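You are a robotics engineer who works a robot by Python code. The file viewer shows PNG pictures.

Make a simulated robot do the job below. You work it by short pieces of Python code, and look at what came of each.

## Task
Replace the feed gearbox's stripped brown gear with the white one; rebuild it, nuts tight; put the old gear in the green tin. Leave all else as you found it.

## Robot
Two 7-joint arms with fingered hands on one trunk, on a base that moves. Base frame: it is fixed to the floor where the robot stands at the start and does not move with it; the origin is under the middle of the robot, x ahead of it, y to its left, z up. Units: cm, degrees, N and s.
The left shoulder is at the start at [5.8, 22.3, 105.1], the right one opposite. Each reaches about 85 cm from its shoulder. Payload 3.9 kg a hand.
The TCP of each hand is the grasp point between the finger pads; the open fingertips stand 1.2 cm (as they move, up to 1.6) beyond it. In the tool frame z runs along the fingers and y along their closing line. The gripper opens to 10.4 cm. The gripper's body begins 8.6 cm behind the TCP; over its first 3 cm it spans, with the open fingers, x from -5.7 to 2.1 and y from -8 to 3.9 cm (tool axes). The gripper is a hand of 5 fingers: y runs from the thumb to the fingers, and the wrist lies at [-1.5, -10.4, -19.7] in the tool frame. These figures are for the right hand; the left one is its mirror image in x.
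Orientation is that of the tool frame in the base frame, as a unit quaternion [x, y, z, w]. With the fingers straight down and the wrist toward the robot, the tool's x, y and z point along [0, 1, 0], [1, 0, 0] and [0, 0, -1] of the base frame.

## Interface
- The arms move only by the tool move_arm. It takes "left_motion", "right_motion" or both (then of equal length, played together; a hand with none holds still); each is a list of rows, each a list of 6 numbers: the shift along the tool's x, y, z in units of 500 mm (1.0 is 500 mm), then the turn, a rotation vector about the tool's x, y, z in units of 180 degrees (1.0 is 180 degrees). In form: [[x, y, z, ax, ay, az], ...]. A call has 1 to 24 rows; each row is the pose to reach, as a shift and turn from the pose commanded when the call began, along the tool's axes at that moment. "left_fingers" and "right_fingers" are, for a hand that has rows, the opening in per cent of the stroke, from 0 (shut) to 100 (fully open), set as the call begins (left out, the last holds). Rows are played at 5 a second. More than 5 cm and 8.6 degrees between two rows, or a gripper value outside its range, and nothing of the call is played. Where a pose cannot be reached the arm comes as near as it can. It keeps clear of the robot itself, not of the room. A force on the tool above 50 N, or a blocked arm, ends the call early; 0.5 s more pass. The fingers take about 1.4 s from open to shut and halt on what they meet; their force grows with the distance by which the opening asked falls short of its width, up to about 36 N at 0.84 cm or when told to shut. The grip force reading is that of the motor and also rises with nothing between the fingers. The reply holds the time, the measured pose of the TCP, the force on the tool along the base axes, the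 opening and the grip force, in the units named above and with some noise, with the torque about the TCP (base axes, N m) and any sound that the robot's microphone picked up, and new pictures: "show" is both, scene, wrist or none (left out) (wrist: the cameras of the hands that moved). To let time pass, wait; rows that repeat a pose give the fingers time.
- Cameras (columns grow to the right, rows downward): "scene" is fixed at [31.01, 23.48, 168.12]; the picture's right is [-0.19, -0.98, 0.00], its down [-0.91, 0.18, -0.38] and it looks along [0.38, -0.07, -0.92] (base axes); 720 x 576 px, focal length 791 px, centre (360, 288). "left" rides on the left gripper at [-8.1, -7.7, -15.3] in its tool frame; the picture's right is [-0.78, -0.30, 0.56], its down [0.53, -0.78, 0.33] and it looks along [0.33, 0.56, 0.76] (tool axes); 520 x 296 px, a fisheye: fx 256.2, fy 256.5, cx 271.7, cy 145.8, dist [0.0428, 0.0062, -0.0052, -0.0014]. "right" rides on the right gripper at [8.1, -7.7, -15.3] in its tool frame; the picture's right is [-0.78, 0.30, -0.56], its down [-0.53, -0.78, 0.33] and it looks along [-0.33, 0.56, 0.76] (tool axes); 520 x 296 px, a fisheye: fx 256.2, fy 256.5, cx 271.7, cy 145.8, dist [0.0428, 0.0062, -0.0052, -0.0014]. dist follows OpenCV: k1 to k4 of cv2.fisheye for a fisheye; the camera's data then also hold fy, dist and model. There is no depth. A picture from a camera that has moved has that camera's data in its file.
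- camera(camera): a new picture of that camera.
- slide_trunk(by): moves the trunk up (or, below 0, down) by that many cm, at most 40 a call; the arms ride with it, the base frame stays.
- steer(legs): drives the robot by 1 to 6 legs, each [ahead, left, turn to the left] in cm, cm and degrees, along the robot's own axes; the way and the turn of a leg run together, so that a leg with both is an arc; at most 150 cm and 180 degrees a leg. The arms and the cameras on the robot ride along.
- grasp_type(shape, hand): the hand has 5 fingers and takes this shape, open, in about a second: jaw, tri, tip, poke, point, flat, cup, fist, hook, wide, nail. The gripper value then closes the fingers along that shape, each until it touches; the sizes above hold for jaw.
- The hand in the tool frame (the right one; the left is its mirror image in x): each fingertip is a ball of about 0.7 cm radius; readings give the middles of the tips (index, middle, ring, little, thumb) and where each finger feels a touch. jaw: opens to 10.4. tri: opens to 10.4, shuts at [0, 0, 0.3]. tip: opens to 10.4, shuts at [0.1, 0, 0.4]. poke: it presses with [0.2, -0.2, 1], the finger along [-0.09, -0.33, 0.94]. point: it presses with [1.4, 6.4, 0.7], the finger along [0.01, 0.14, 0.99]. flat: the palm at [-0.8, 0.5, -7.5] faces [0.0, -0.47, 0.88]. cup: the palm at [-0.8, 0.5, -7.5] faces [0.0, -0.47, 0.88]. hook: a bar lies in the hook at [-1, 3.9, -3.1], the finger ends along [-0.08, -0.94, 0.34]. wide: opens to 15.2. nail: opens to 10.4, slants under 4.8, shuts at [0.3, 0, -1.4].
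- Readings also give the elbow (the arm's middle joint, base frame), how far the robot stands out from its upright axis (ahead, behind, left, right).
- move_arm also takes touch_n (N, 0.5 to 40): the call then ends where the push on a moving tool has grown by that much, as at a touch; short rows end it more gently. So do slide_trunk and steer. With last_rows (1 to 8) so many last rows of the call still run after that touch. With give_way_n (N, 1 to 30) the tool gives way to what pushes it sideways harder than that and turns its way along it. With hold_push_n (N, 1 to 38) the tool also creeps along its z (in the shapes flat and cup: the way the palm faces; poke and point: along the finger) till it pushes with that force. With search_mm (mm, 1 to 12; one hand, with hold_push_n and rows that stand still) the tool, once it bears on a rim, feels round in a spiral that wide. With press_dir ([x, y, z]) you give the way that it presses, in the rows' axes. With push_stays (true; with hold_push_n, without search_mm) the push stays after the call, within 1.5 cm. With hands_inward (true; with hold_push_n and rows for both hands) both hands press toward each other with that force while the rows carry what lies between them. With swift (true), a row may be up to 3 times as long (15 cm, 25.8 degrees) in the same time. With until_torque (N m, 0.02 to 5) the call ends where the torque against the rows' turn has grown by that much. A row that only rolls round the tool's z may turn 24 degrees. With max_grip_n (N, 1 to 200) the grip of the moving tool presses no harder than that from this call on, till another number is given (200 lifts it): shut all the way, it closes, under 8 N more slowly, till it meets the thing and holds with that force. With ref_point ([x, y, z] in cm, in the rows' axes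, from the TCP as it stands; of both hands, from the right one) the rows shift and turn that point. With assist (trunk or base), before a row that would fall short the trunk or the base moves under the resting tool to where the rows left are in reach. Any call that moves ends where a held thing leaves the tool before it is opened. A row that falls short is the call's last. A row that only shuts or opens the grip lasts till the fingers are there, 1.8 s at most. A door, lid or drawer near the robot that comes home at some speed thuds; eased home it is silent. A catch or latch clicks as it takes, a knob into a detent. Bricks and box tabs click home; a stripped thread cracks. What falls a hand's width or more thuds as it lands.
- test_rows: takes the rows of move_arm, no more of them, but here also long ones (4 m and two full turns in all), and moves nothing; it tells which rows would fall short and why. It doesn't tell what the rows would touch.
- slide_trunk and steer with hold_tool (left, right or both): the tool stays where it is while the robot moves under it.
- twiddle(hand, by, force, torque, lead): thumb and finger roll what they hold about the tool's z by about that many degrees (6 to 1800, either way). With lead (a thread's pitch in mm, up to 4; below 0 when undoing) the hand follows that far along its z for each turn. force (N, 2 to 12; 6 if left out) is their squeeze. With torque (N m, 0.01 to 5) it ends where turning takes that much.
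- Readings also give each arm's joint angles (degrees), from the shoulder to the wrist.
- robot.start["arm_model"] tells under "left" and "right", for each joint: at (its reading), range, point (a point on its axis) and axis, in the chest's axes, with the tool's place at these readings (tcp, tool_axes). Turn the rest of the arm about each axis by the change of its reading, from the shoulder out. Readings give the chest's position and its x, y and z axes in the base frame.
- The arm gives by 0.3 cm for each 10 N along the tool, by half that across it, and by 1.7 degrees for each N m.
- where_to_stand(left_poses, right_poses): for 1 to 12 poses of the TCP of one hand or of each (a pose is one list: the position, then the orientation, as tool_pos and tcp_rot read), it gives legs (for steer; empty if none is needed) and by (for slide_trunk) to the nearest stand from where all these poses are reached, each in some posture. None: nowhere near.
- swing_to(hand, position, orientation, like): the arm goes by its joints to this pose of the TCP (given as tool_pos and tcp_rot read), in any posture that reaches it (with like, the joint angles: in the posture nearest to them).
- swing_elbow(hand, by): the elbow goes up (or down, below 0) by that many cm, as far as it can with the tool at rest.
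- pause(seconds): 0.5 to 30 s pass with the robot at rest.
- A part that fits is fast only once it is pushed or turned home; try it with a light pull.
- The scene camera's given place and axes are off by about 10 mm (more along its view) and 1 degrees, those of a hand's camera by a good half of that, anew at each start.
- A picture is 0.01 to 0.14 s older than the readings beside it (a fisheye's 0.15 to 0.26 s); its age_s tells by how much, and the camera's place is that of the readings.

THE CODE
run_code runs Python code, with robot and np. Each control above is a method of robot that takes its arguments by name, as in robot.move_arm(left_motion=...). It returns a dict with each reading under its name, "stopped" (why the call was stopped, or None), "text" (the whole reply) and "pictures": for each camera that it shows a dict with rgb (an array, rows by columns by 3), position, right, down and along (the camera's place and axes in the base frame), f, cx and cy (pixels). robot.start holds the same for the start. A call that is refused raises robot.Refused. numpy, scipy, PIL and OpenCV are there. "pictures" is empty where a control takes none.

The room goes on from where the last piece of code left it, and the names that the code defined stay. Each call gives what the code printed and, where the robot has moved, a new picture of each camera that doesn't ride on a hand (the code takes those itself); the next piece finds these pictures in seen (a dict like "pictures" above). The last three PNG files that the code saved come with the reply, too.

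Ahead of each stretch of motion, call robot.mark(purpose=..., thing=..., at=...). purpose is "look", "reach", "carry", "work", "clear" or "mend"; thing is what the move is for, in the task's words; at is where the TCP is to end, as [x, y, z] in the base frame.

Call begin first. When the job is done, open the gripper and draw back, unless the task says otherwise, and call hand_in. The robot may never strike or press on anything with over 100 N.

Request:
begin()

```text
The code runs in /workdir/runs/start0.
t: 0.0
left_tool_pos: [44.7, 39.82, 107.47]
left_tcp_rot: [0.707, 0.707, -0.002, 0.0]
left_force: [0.3, -0.2, -0.2]
left_ft_torque: [-0.01, 0.03, -0.01]
left_gripper_width: 10.37
left_grasp_force: 0.1
left_shape: jaw
left_fingertips: [[-0.63, 5.8, 0.37], [1.18, 5.92, 0.39], [2.81, 5.97, 0.02], [4.33, 5.69, -1.93], [-0.01, -5.87, 0.18]]
left_joint angles: [80.8, 62.9, -16.5, 107.3, 73.1, -115.3, 25.4]
left_elbow: [21.02, 51.22, 102.02]
right_tool_pos: [43.72, 0.97, 106.69]
right_tcp_rot: [0.707, 0.707, -0.001, 0.001]
right_force: [-0.3, -0.8, 0.5]
right_ft_torque: [-0.02, -0.01, 0.03]
right_gripper_width: 10.37
right_grasp_force: 0.1
right_shape: jaw
right_fingertips: [[0.58, 5.83, 0.34], [-1.1, 5.93, 0.46], [-2.87, 5.93, 0.0], [-4.28, 5.67, -1.94], [0.03, -5.96, 0.17]]
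right_joint angles: [117.6, 14.7, -67.5, 106.6, -103.7, 111.3, -94.4]
right_elbow: [36.25, -29.1, 115.7]
trunk travel left (down, up): [-17.5, 21.6]
robot x, y, heading: [0.04, 0.11, 0.2]
stands out: [52.3, 42.4, 59.1, 35.1]
chest position: [1.92, 0.22, 105.7]
chest axes: [[0.9858, -0.0003, -0.1682], [0.0, 1.0, -0.0018], [0.1682, 0.0017, 0.9858]]
at 0 s; pictures: scene
```

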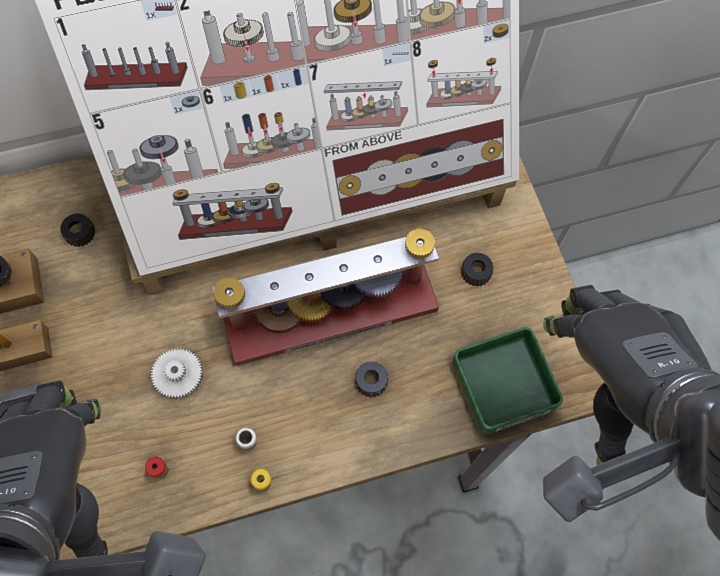

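```python
import numpy as np, cv2, json, os
from PIL import Image
print(robot.start.keys())
print({k:(v if k!='pictures' else None) for k,v in robot.start.items() if k not in('text',)})
P={}
for c in ['scene','left','right']:
    r=robot.camera(camera=c)
    p=r['pictures'][c]
    P[c]=p
    print(c,{k:v for k,v in p.items() if k!='rgb'})
im=Image.fromarray(P['scene']['rgb'])
im.crop((40,0,540,290)).resize((1750,1015),Image.LANCZOS).save('sheet.png')
Image.fromarray(P['left']['rgb']).resize((1300,740),Image.LANCZOS).save('l.png')
Image.fromarray(P['right']['rgb']).resize((1300,740),Image.LANCZOS).save('r.png')
```

```text
dict_keys(['stopped', 'text', 't', 'left_tool_pos', 'left_tcp_rot', 'left_force', 'left_ft_torque', 'left_gripper_width', 'left_grasp_force', 'left_shape', 'left_fingertips', 'left_joint angles', 'left_elbow', 'right_tool_pos', 'right_tcp_rot', 'right_force', 'right_ft_torque', 'right_gripper_width', 'right_grasp_force', 'right_shape', 'right_fingertips', 'right_joint angles', 'right_elbow', 'trunk travel left (down, up)', 'robot x, y, heading', 'stands out', 'chest position', 'chest axes', 'pictures', 'arm_model'])
{'stopped': None, 't': 0.0, 'left_tool_pos': [44.7, 39.82, 107.47], 'left_tcp_rot': [0.707, 0.707, -0.002, 0.0], 'left_force': [0.3, -0.2, -0.2], 'left_ft_torque': [-0.01, 0.03, -0.01], 'left_gripper_width': 10.37, 'left_grasp_force': 0.1, 'left_shape': 'jaw', 'left_fingertips': [[-0.63, 5.8, 0.37], [1.18, 5.92, 0.39], [2.81, 5.97, 0.02], [4.33, 5.69, -1.93], [-0.01, -5.87, 0.18]], 'left_joint angles': [80.8, 62.9, -16.5, 107.3, 73.1, -115.3, 25.4], 'left_elbow': [21.02, 51.22, 102.02], 'right_tool_pos': [43.72, 0.97, 106.69], 'right_tcp_rot': [0.707, 0.707, -0.001, 0.001], 'right_force': [-0.3, -0.8, 0.5], 'right_ft_torque': [-0.02, -0.01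, 0.03], 'right_gripper_width': 10.37, 'right_grasp_force': 0.1, 'right_shape': 'jaw', 'right_fingertips': [[0.58, 5.83, 0.34], [-1.1, 5.93, 0.46], [-2.87, 5.93, 0.0], [-4.28, 5.67, -1.94], [0.03, -5.96, 0.17]], 'right_joint angles': [117.6, 14.7, -67.5, 106.6, -103.7, 111.3, -94.4], 'right_elbow': [36.25, -29.1, 115.7], 'trunk travel left (down, up)': [-17.5, 21.6], 'robot x, y, heading': [0.04, 0.11, 0.2], 'stands out': [52.3, 42.4, 59.1, 35.1], 'chest position': [1.92, 0.22, 105.7], 'chest axes': [[0.9858, -0.0003, -0.1682], [0.0, 1.0, -0.0018], [0.1682, 0.0017, 0.9858]], 'pictures': None, 'arm_model': {'left': {'at': [80.79, 62.88, -16.46, 107.29, 73.13, -115.32, 25.4], 'range': [[-66.0, 170.0], [-23.0, 147.0], [-147.0, 147.0], [2.0, 144.0], [-164.0, 164.0], [-115.0, 115.0], [-172.0, 172.0]], 'point': [[3.81, 15.17, 0.07], [3.81, 22.12, 0.08], [8.23, 30.87, -0.61], [19.34, 51.03, -0.42], [22.85, 48.88, 8.56], [27.97, 40.87, 26.8], [31.97, 40.89, 23.03]], 'axis': [[0.0003, -1.0, -0.0017], [0.1584, -0.0017, 0.9874], [-0.4498, -0.8904, 0.0706], [0.7981, -0.4362, -0.4156], [-0.249, 0.3893, -0.8868], [-0.2934, -0.9029, -0.314], [-0.7278, -0.002, 0.6858]], 'slides': [False, False, False, False, False, False, False], 'tcp': [41.59, 39.42, 9.11], 'tool_axes': [[-0.0007, 1.0, 0.0021], [0.9857, 0.0004, 0.1685], [0.1685, 0.0022, -0.9857]]}, 'right': {'at': [117.59, 14.69, -67.52, 106.56, -103.69, 111.25, -94.36], 'range': [[-66.0, 170.0], [-23.0, 147.0], [-147.0, 147.0], [2.0, 144.0], [-164.0, 164.0], [-115.0, 115.0], [-172.0, 172.0]], 'point': [[3.82, -15.54, 0.01], [3.82, -22.49, 0.0], [12.24, -24.99, 4.41], [31.94, -29.03, 15.61], [31.51, -20.02, 19.65], [27.07, -0.93, 25.87], [31.07, -0.92, 22.1]], 'axis': [[0.0003, -1.0, -0.0017], [0.4647, 0.0017, -0.8855], [0.8566, -0.2541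, 0.4491], [-0.5151, -0.3714, 0.7725], [-0.2159, 0.9284, 0.3024], [-0.684, 0.0772, -0.7254], [0.7277, 0.0021, -0.6859]], 'slides': [False, False, False, False, False, False, False], 'tcp': [40.69, 0.62, 8.19], 'tool_axes': [[-0.0007, 1.0, 0.0023], [0.9857, 0.0003, 0.1683], [0.1683, 0.0024, -0.9857]]}}}
scene {'position': array([ 31.01,  23.48, 168.12]), 'right': array([-0.193 , -0.9812,  0.    ]), 'down': array([-0.9064,  0.1783, -0.3828]), 'along': array([ 0.3756, -0.0739, -0.9238]), 'f': 791.3, 'cx': 360.0, 'cy': 288.0, 'age_s': 0.084}
left {'position': array([ 37.11,  31.7 , 122.72]), 'right': array([-0.2964, -0.7779, -0.5541]), 'down': array([-0.7772,  0.5337, -0.3335]), 'along': array([ 0.5551,  0.3319, -0.7627]), 'f': 256.2, 'cx': 271.7, 'cy': 145.8, 'fy': 256.5, 'dist': array([ 0.0428,  0.0062, -0.0052, -0.0014]), 'model': 'fisheye', 'age_s': 0.161}
right {'position': array([ 35.93,   9.2 , 121.93]), 'right': array([ 0.2951, -0.777 ,  0.5562]), 'down': array([-0.7786, -0.5328, -0.3314]), 'along': array([ 0.5538, -0.3353, -0.7621]), 'f': 256.2, 'cx': 271.7, 'cy': 145.8, 'fy': 256.5, 'dist': array([ 0.0428,  0.0062, -0.0052, -0.0014]), 'model': 'fisheye', 'age_s': 0.179}
at 0 s; pictures: sheet.png, l.png, r.png
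```

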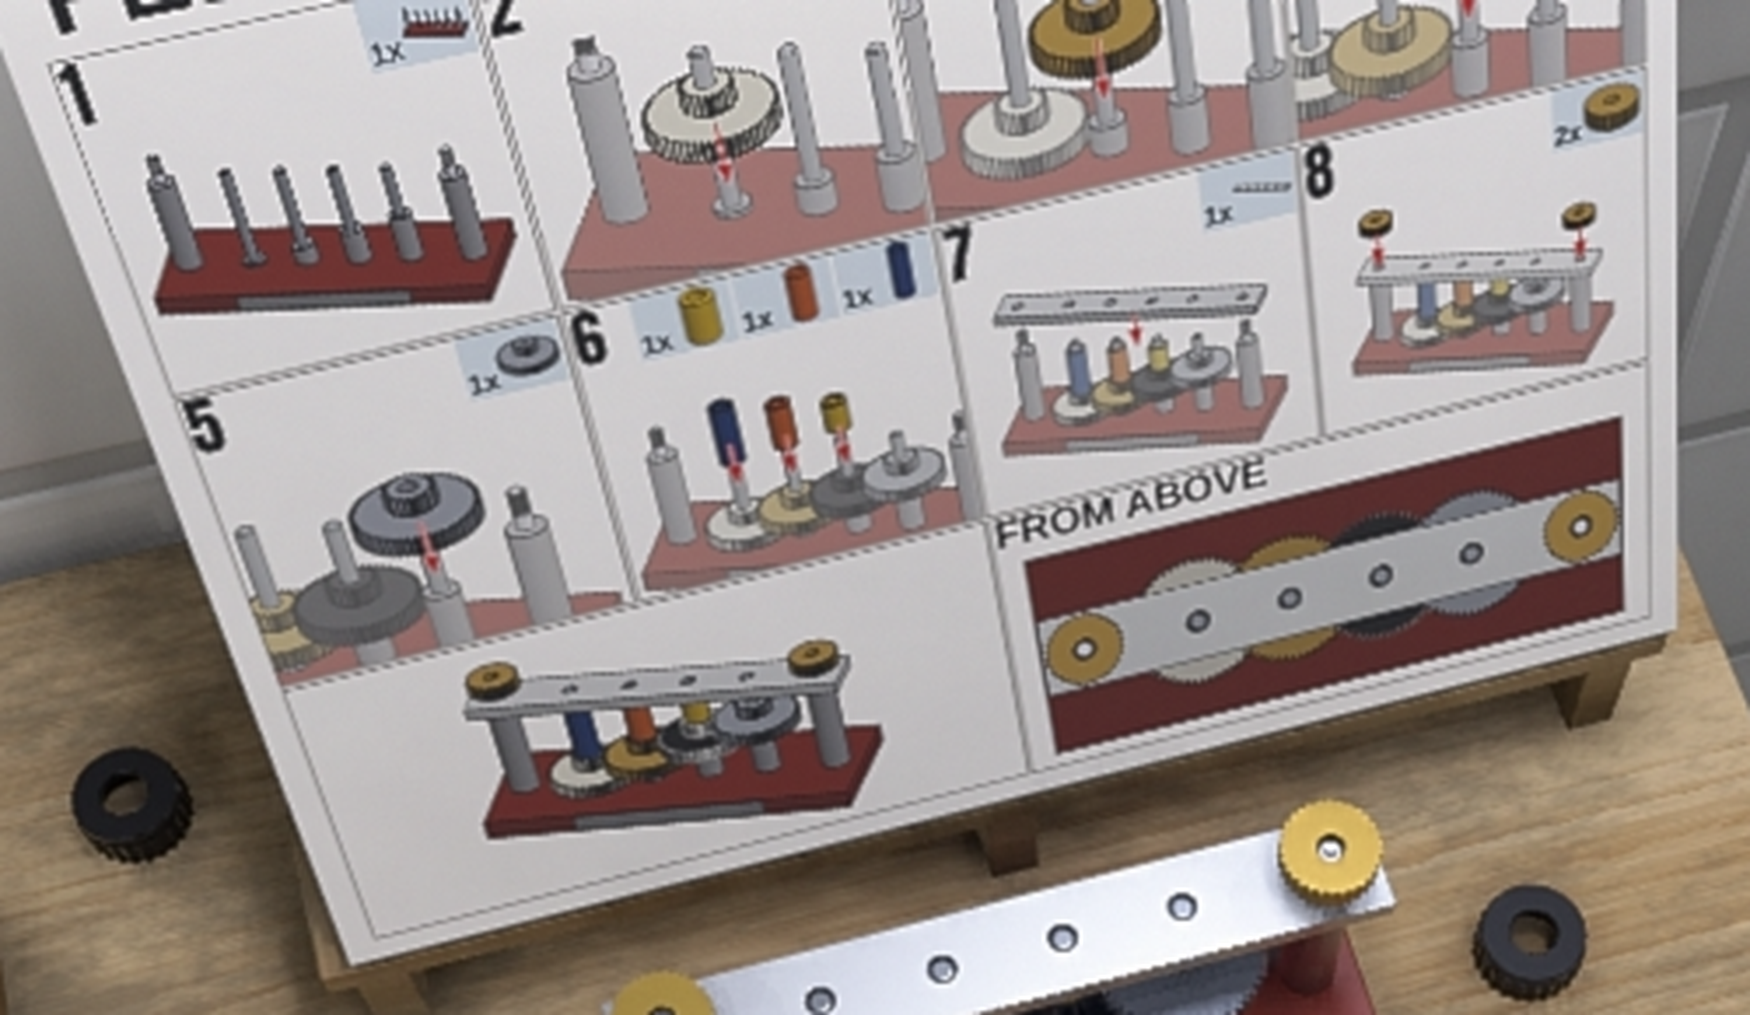

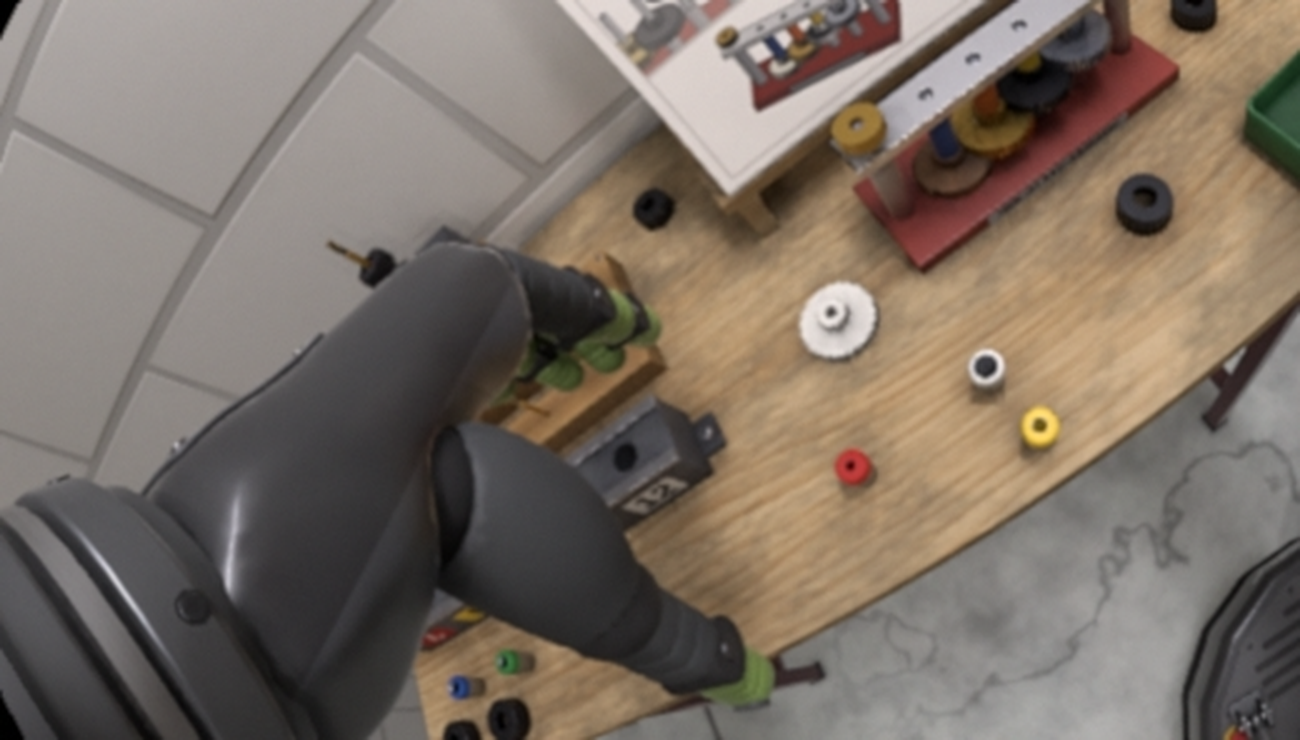

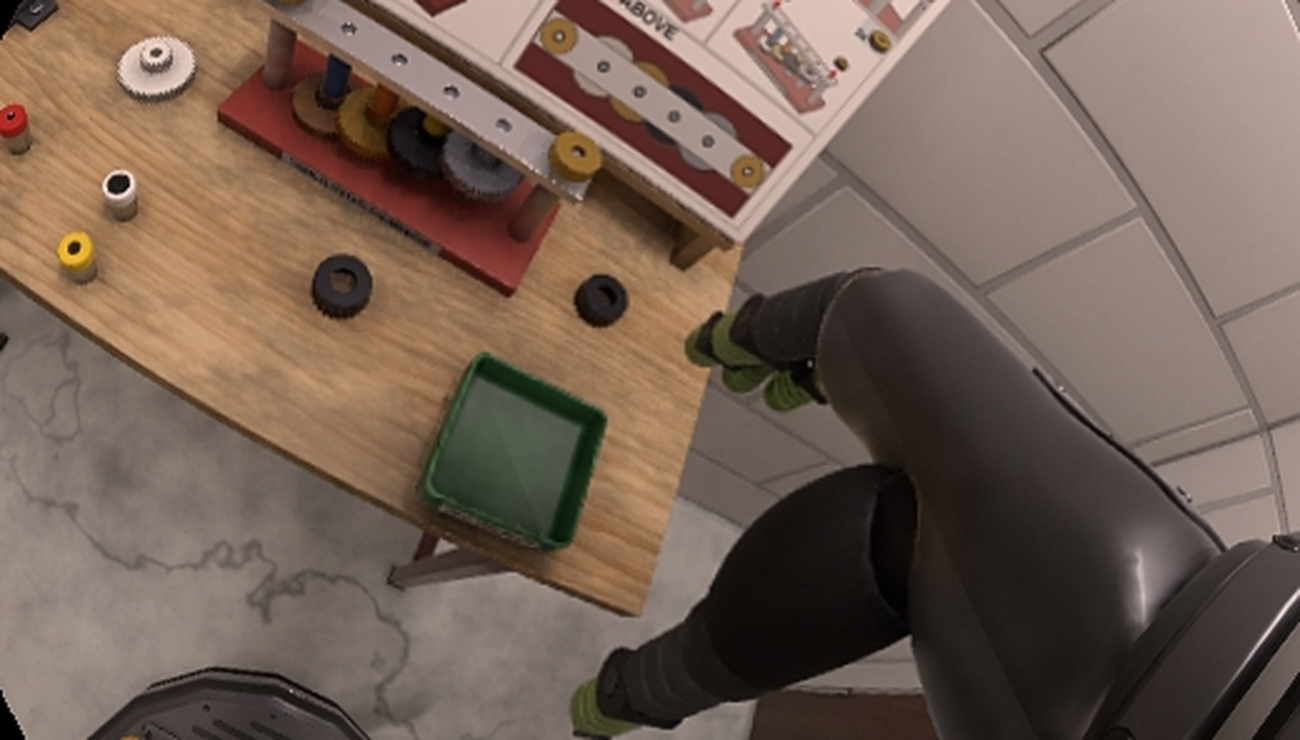

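```python
def avg(c,n=8):
    ps=[robot.camera(camera=c)['pictures'][c] for i in range(n)]
    p=dict(ps[-1]); p['rgb']=np.mean([q['rgb'].astype(float) for q in ps],0)
    for k in ['position','right','down','along']:
        p[k]=np.mean([q[k] for q in ps],0)
    return p
def crop(p,box,s,name,grid=None,gam=1.0):
    a=p['rgb'] if isinstance(p,dict) else p
    a=np.clip(255*(np.clip(a,0,255)/255.)**gam,0,255).astype(np.uint8)
    x0,y0,x1,y1=box
    im=cv2.resize(a[y0:y1,x0:x1],None,fx=s,fy=s,interpolation=cv2.INTER_CUBIC)
    if grid:
        for x in range((x0//grid+1)*grid,x1,grid):
            X=int((x-x0+0.5)*s); cv2.line(im,(X,0),(X,10),(0,255,255),1); cv2.putText(im,str(x),(X-12,22),0,0.4,(0,255,255),1)
        for y in range((y0//grid+1)*grid,y1,grid):
            Y=int((y-y0+0.5)*s); cv2.line(im,(0,Y),(10,Y),(0,255,255),1); cv2.putText(im,str(y),(12,Y+4),0,0.4,(0,255,255),1)
    if name: Image.fromarray(im).save(name)
    return im
P0={c:avg(c,10) for c in ['scene','left','right']}
crop(P0['scene'],(200,215,460,375),6,'a.png',20,0.8)
crop(P0['left'],(310,0,490,150),8,'b.png',20,0.8)
crop(P0['right'],(70,0,260,130),8,'c.png',20,0.7)
import time
```

```text
at 0 s; pictures: a.png, b.png, c.png
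```

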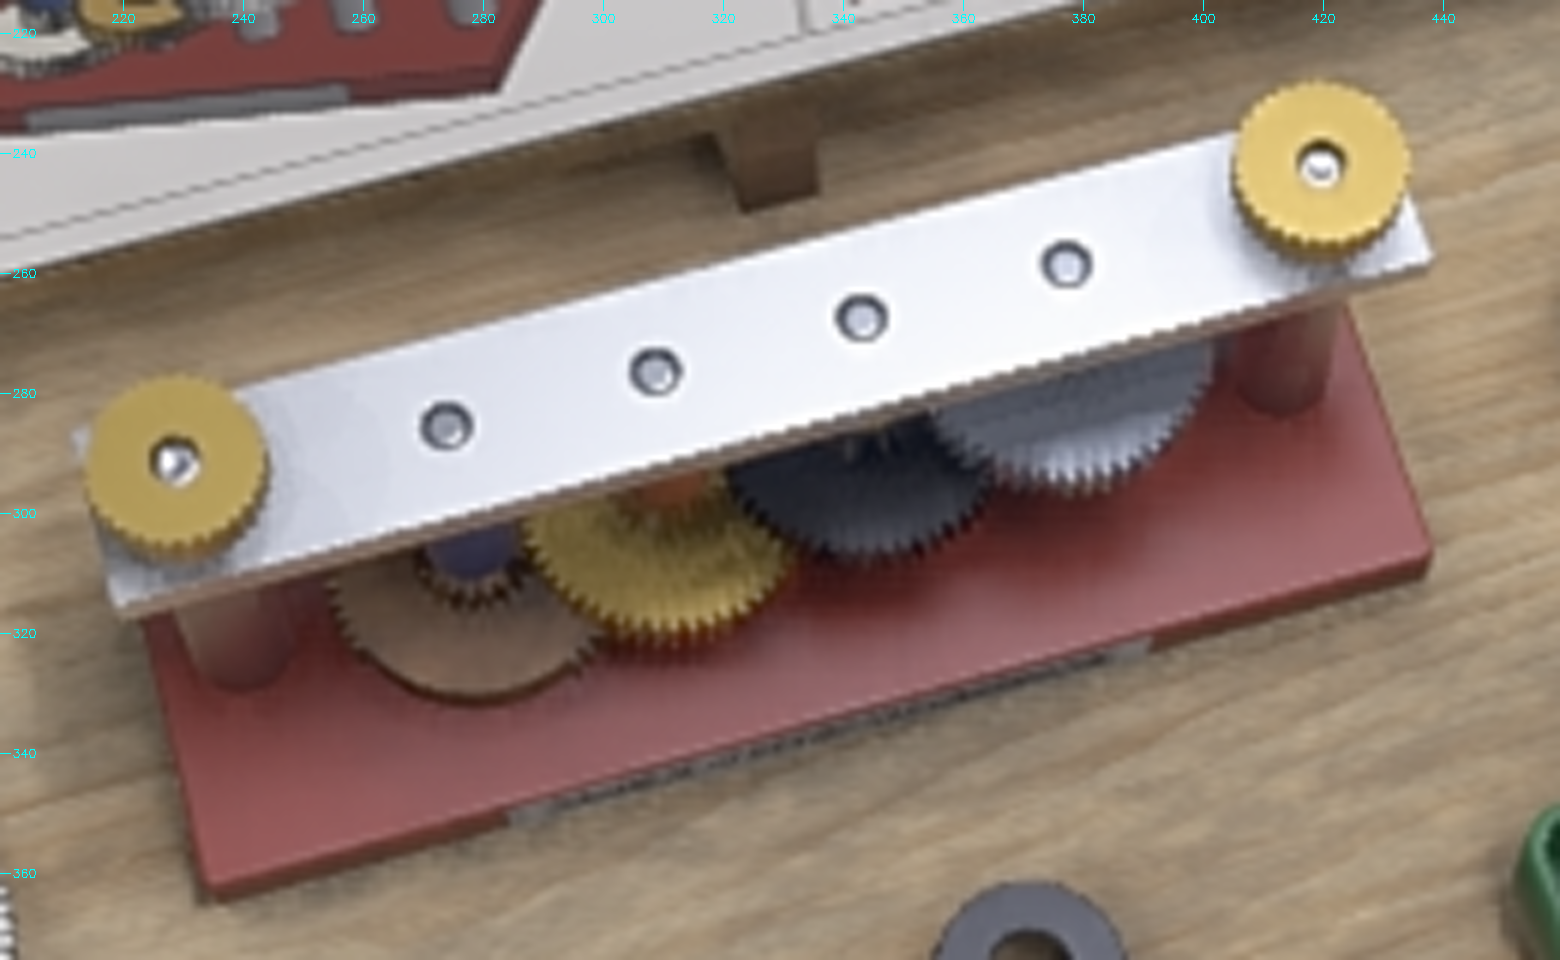

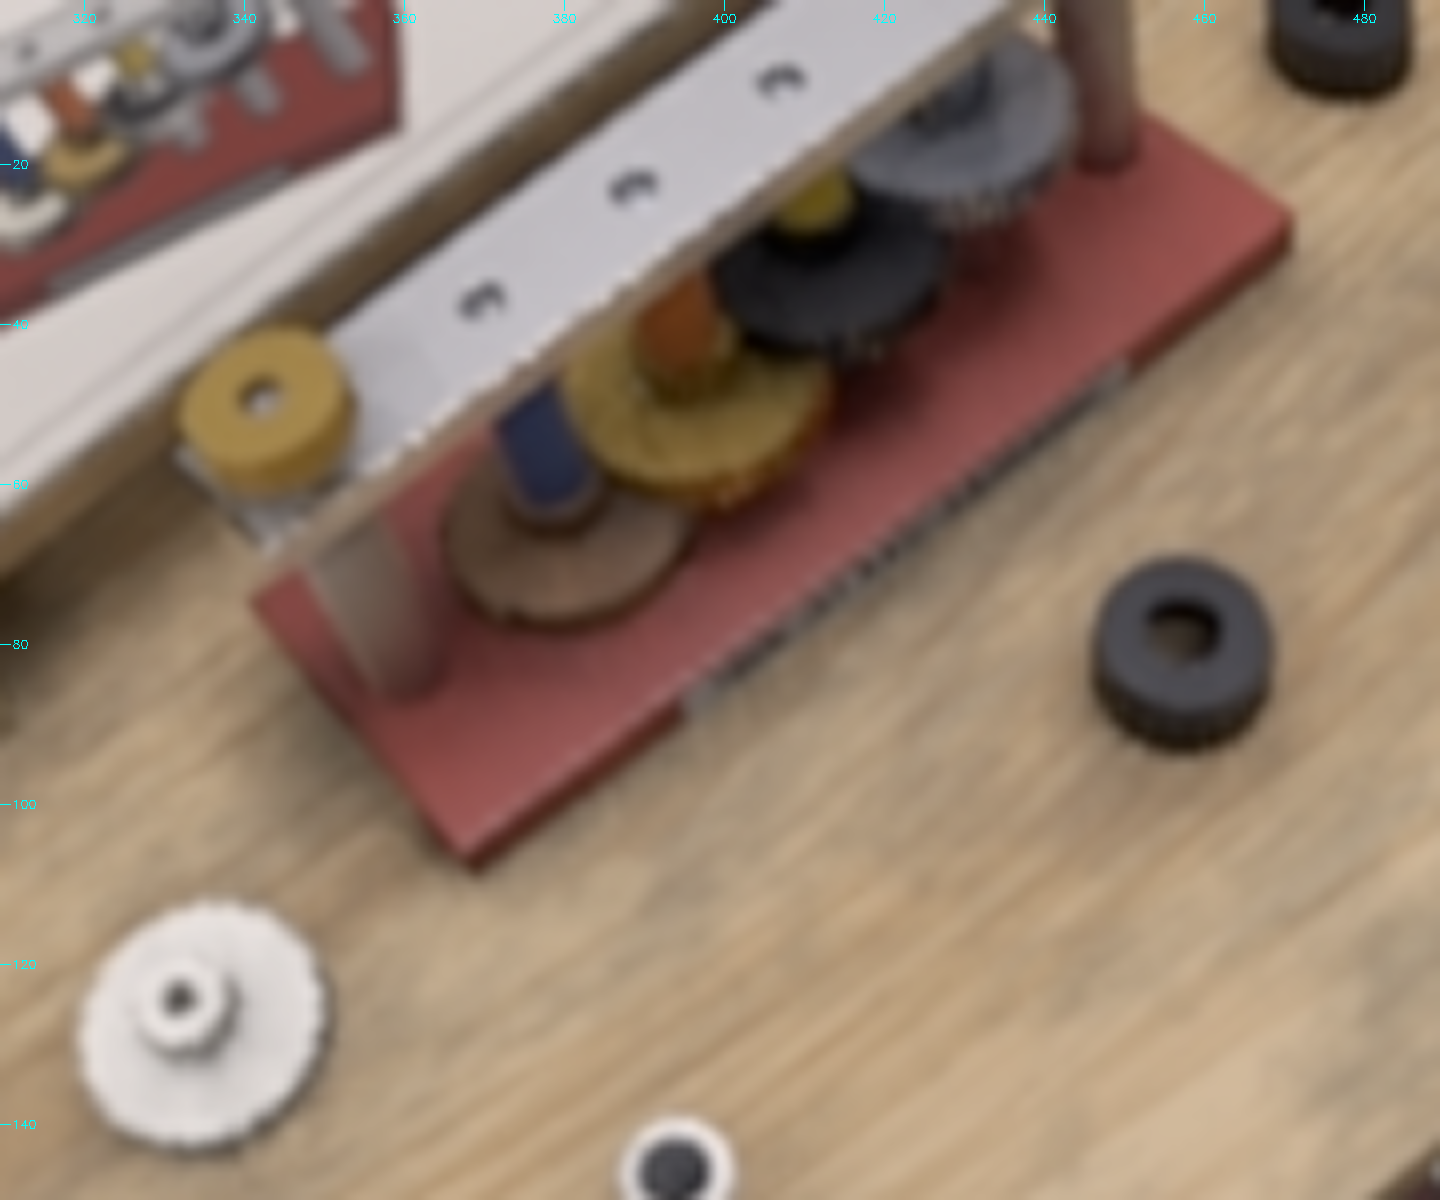

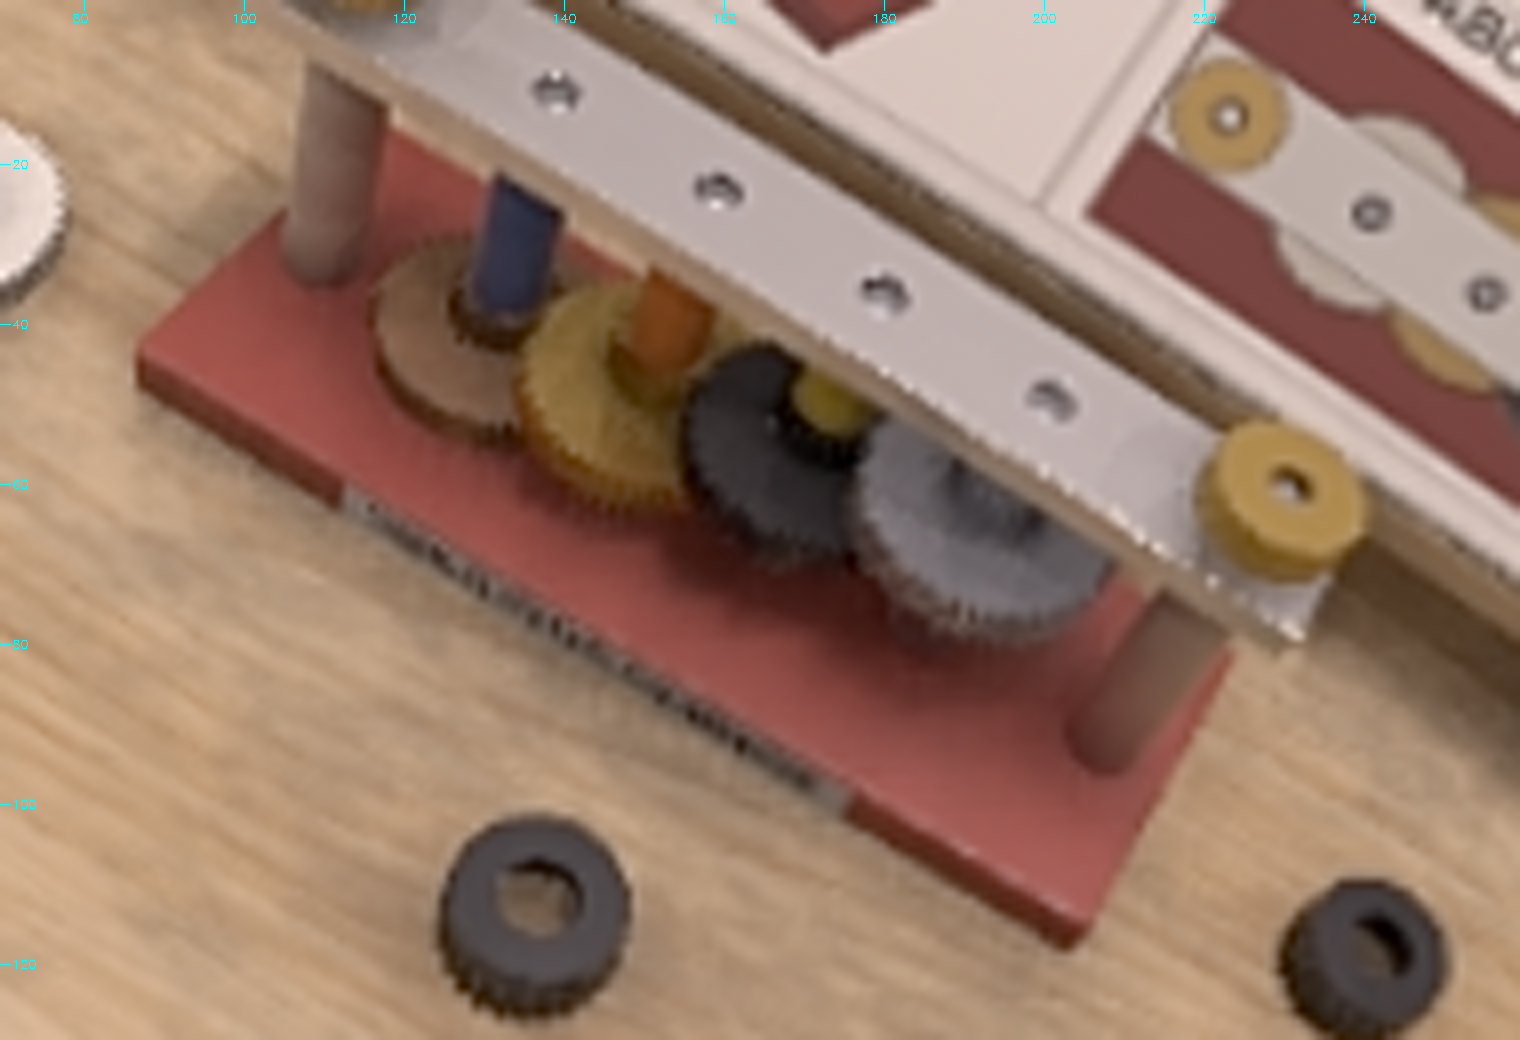

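```python
from scipy.spatial.transform import Rotation as Rot
from scipy.optimize import least_squares
def camR(p):
    R=np.array([p['right'],p['down'],p['along']],float).T
    u,s,vt=np.linalg.svd(R); return u@vt
def proj(p,X,R=None,C=None):
    R=camR(p) if R is None else R; C=np.array(p['position']) if C is None else C
    X=np.asarray(X,float); q=(X-C)@R
    if p.get('model')=='fisheye':
        r=np.hypot(q[...,0],q[...,1]); th=np.arctan2(r,q[...,2]); k=p['dist']
        td=th*(1+k[0]*th**2+k[1]*th**4+k[2]*th**6+k[3]*th**8)
        s=td/np.maximum(r,1e-9)
        return np.stack([p['cx']+p['f']*q[...,0]*s,p['cy']+p['fy']*q[...,1]*s],-1)
    return np.stack([p['cx']+p['f']*q[...,0]/q[...,2],p['cy']+p['f']*q[...,1]/q[...,2]],-1)
def ray(p,uv,R=None):
    R=camR(p) if R is None else R
    uv=np.asarray(uv,float)
    if p.get('model')=='fisheye':
        x=(uv[...,0]-p['cx'])/p['f']; y=(uv[...,1]-p['cy'])/p['fy']; td=np.hypot(x,y); k=p['dist']; th=td.copy()
        for i in range(20): th=td/(1+k[0]*th**2+k[1]*th**4+k[2]*th**6+k[3]*th**8)
        s=np.sin(th)/np.maximum(td,1e-9); d=np.stack([x*s,y*s,np.cos(th)],-1)
    else:
        d=np.stack([(uv[...,0]-p['cx'])/p['f'],(uv[...,1]-p['cy'])/p['f'],np.ones(uv.shape[:-1])],-1); d/=np.linalg.norm(d,axis=-1,keepdims=True)
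    return d@R.T
def onz(p,uv,z):
    d=ray(p,uv); C=np.array(p['position']); return C+d*((z-C[2])/d[...,2])[...,None]
def tri(lst):
    A=np.zeros((3,3));b=np.zeros(3)
    for p,uv in lst:
        d=ray(p,uv);M=np.eye(3)-np.outer(d,d);A+=M;b+=M@np.array(p['position'])
    X=np.linalg.solve(A,b); return X,[np.round(proj(p,X)-uv,1) for p,uv in lst]
np.set_printoptions(precision=2,suppress=True,linewidth=170)
obs0={'scene':dict(nL=(228.67,291.33),s1=(274,285.33),s2=(308.83,276.33),s3=(343.17,267.33),s4=(377.33,258.5),nR=(419.67,241.67),bFL=(234,362.3),bFR=(438.2,306.5)),
'left':dict(nL=(342.1,48.75),s1=(369.75,37.1),s2=(388.6,23.1),s3=(407,9.6),bFL=(368,106.6),bFR=(471,26.6),wg=(332,124.25),t1=(457.25,78.5)),
'right':dict(s1=(139,11),s2=(159.4,23.4),s3=(180.1,36.4),s4=(201.1,49.75),nR=(230.75,60.1),bFL=(86.6,43.5),bFR=(204.5,114.75),t1=(136.75,111.6),t2=(241,117.75))}
for k in ['nL','s1','s2','s3','s4','nR','bFL','bFR','t1']:
    print(k,*tri([(P0[c],obs0[c][k]) for c in obs0 if k in obs0[c]]))
crop(P0['scene'],(130,330,410,510),5,'a.png',20,0.9)
crop(P0['left'],(230,50,520,220),5,'b.png',20,0.9)
crop(P0['right'],(0,0,300,260),5,'c.png',20,0.8)
```

```text
nL [60.35 29.25 99.83] [array([9.7, 2.9]), array([-7.5,  1.1])]
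s1 [62.75 24.54 94.77] [array([14.7, -2.3]), array([-3.1,  6.8]), array([-1.1, -5.7])]
s2 [62.95 20.93 94.8 ] [array([14.9, -1.6]), array([-2.9,  6.2]), array([-1.5, -6.1])]
s3 [63.1  17.32 94.9 ] [array([15.3, -0.6]), array([-2.8,  5.7]), array([-1.9, -6.6])]
s4 [65.87 14.06 90.84] [array([ 6. , -4.8]), array([-5.1, -0.6])]
nR [65.94  9.31 92.84] [array([ 8. , -4.5]), array([-5.9, -1.6])]
bFL [58.42 30.4  86.42] [array([13.8, -3.2]), array([-3.4,  6.9]), array([-0.3, -4.6])]
bFR [59.37  7.69 87.65] [array([13.8,  2.5]), array([-1.8,  3.7]), array([-1.8, -7.2])]
t1 [53.28 15.63 87.21] [array([2.2, 3.4]), array([ 2.3, -3.4])]
at 0 s; pictures: a.png, b.png, c.png
```

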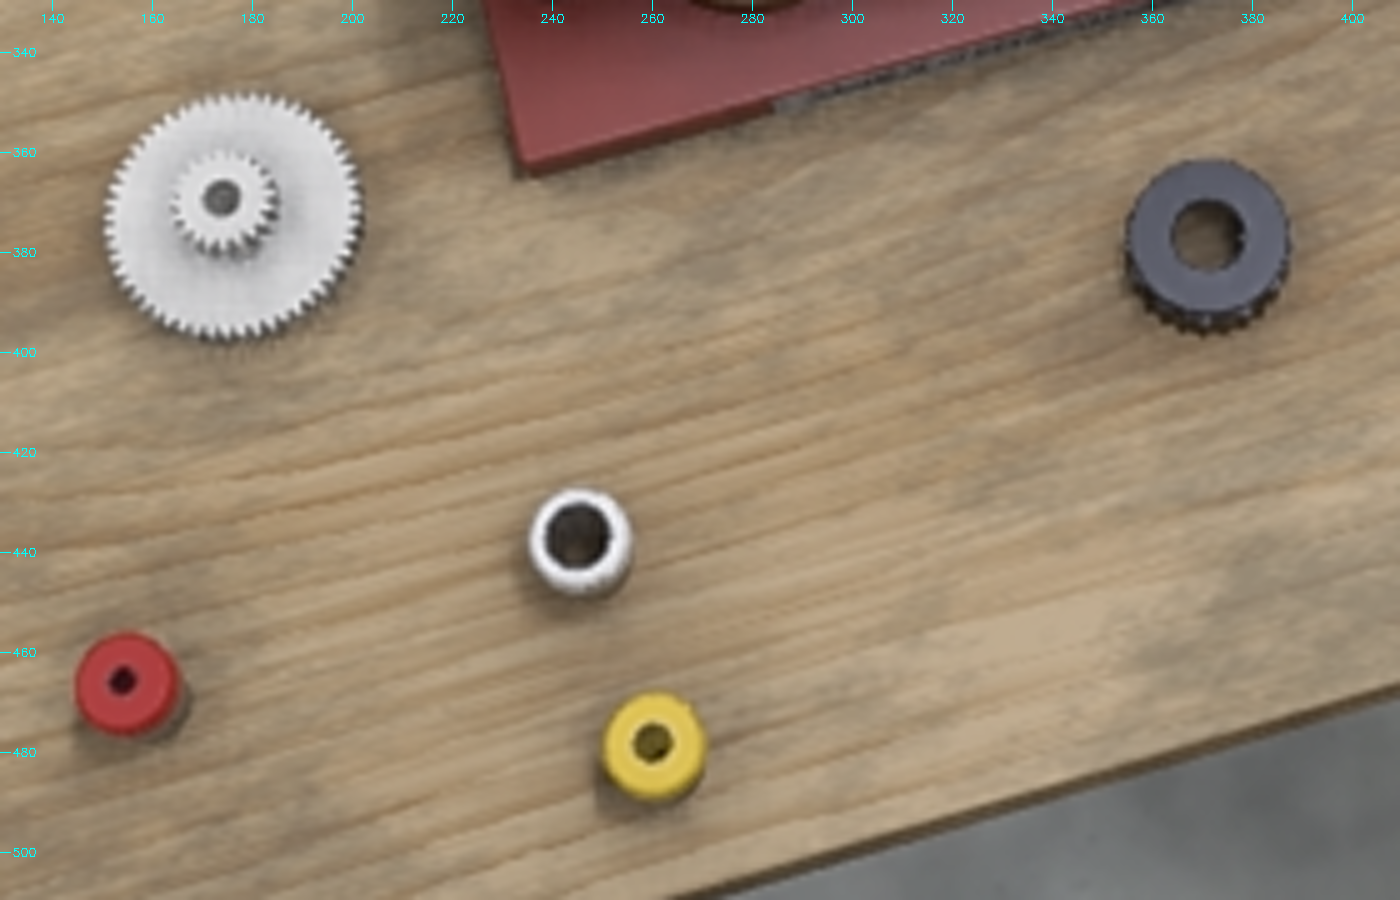

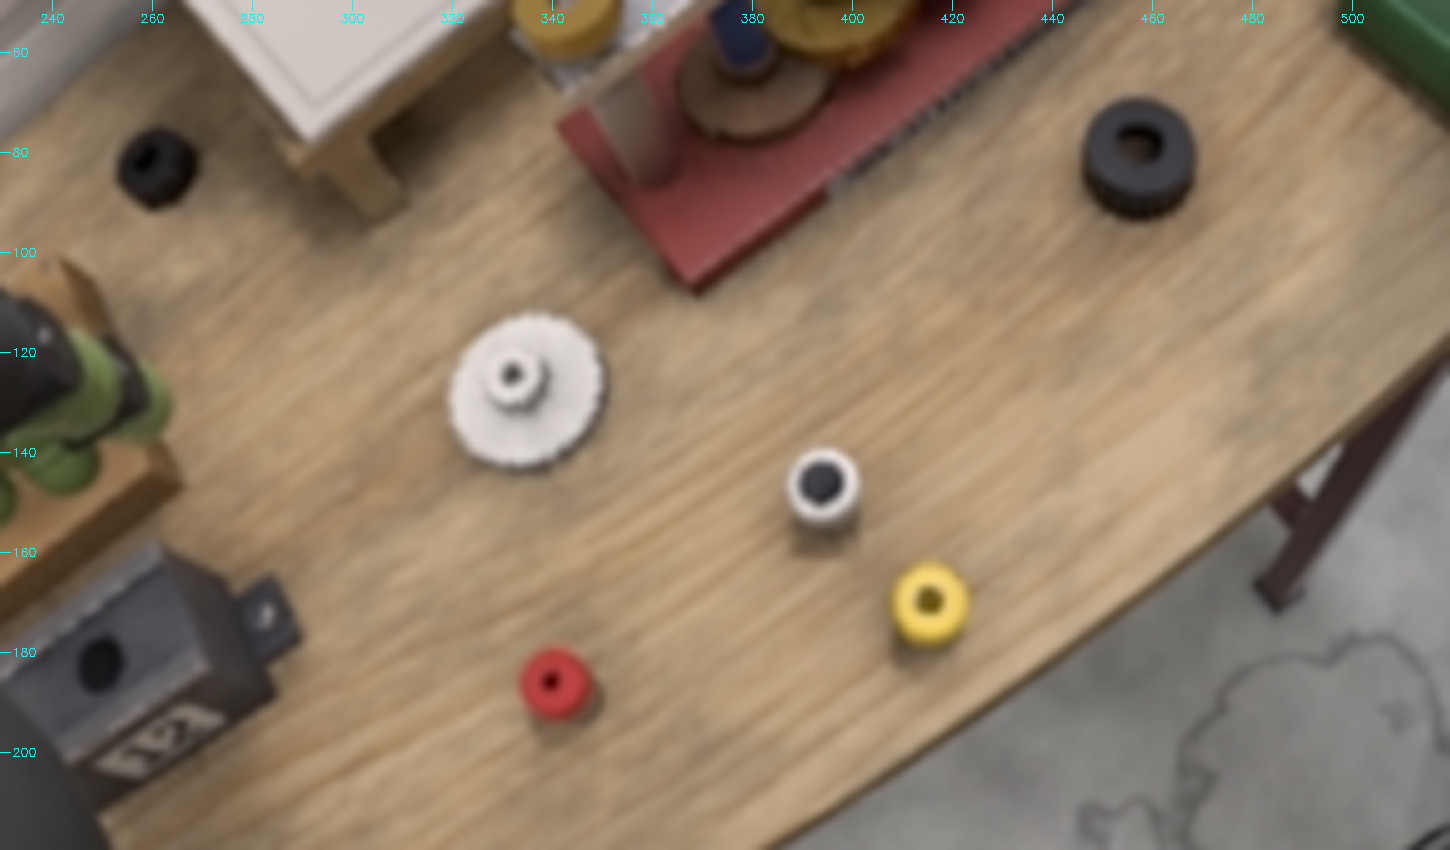

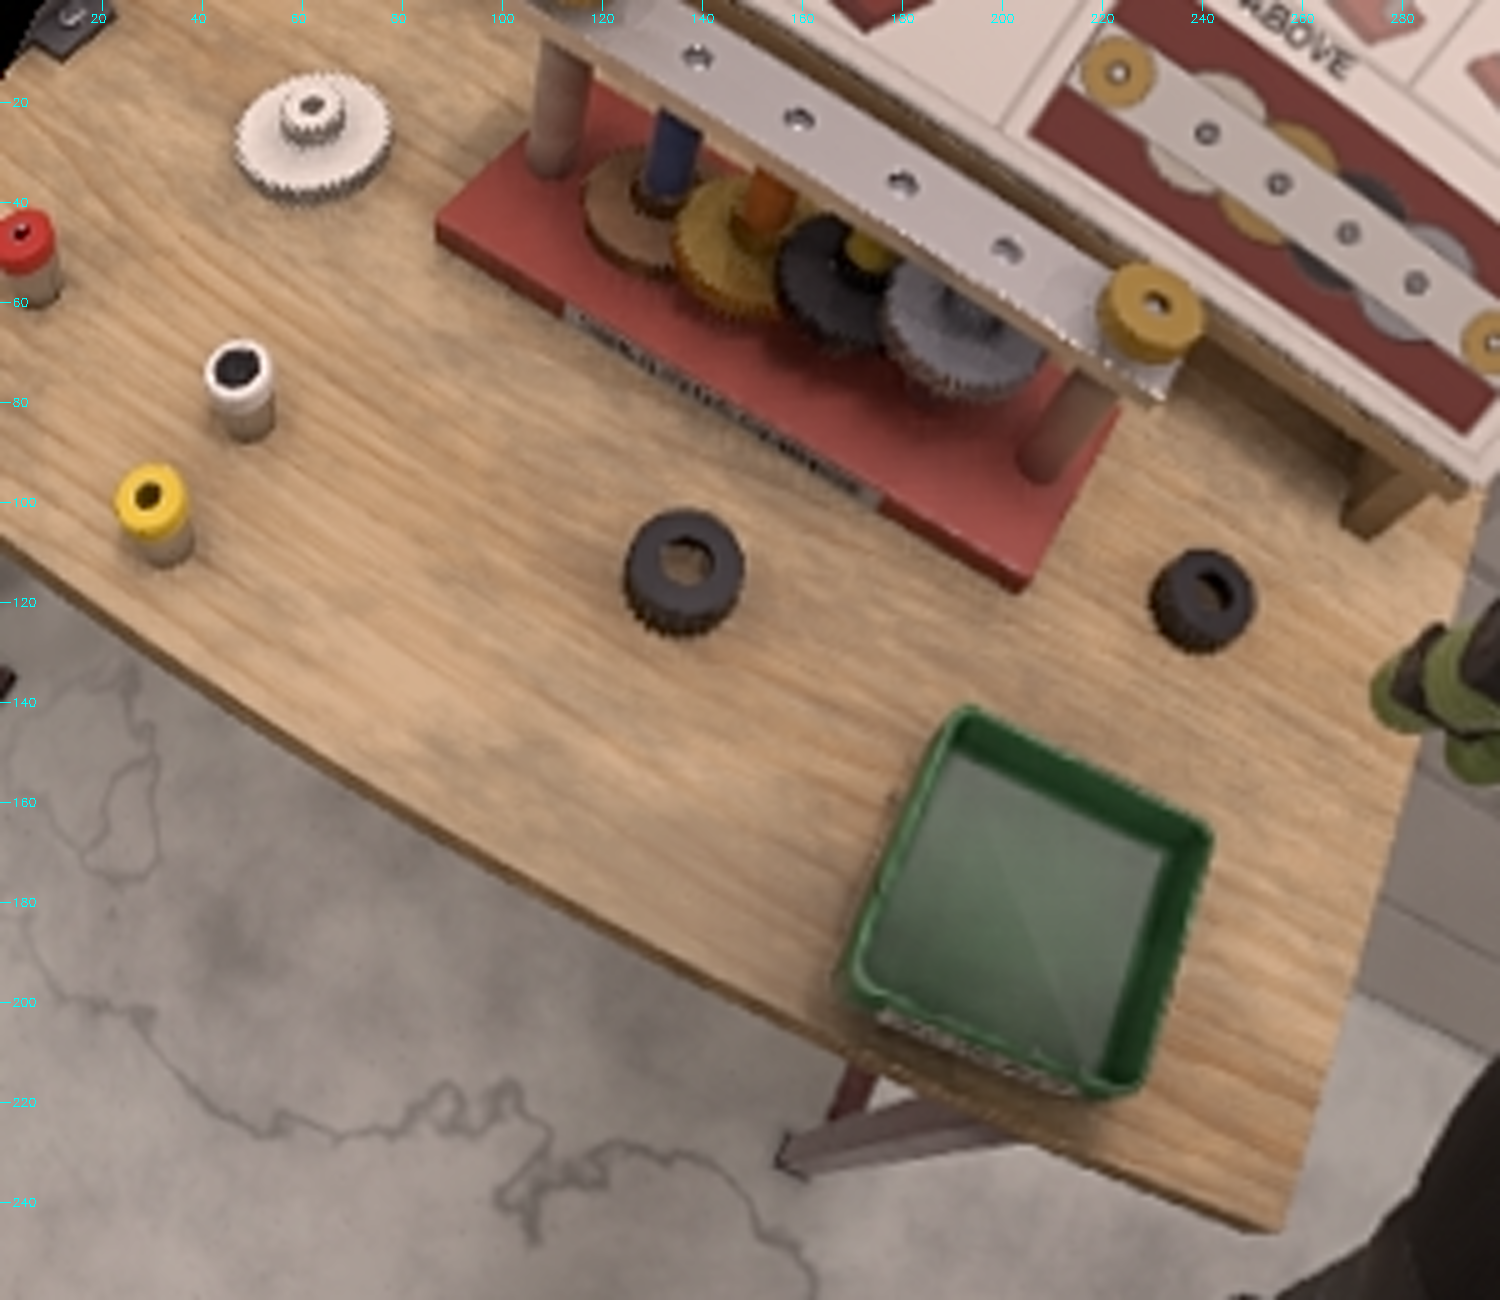

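```python
crop(P0['scene'],(320,110,590,450),4,'a.png',20,0.9)
crop(P0['scene'],(40,170,320,320),5,'b.png',20,0.9)
crop(P0['left'],(220,0,520,100),5,'c.png',20,0.9)
```

```text
at 0 s; pictures: a.png, b.png, c.png
```

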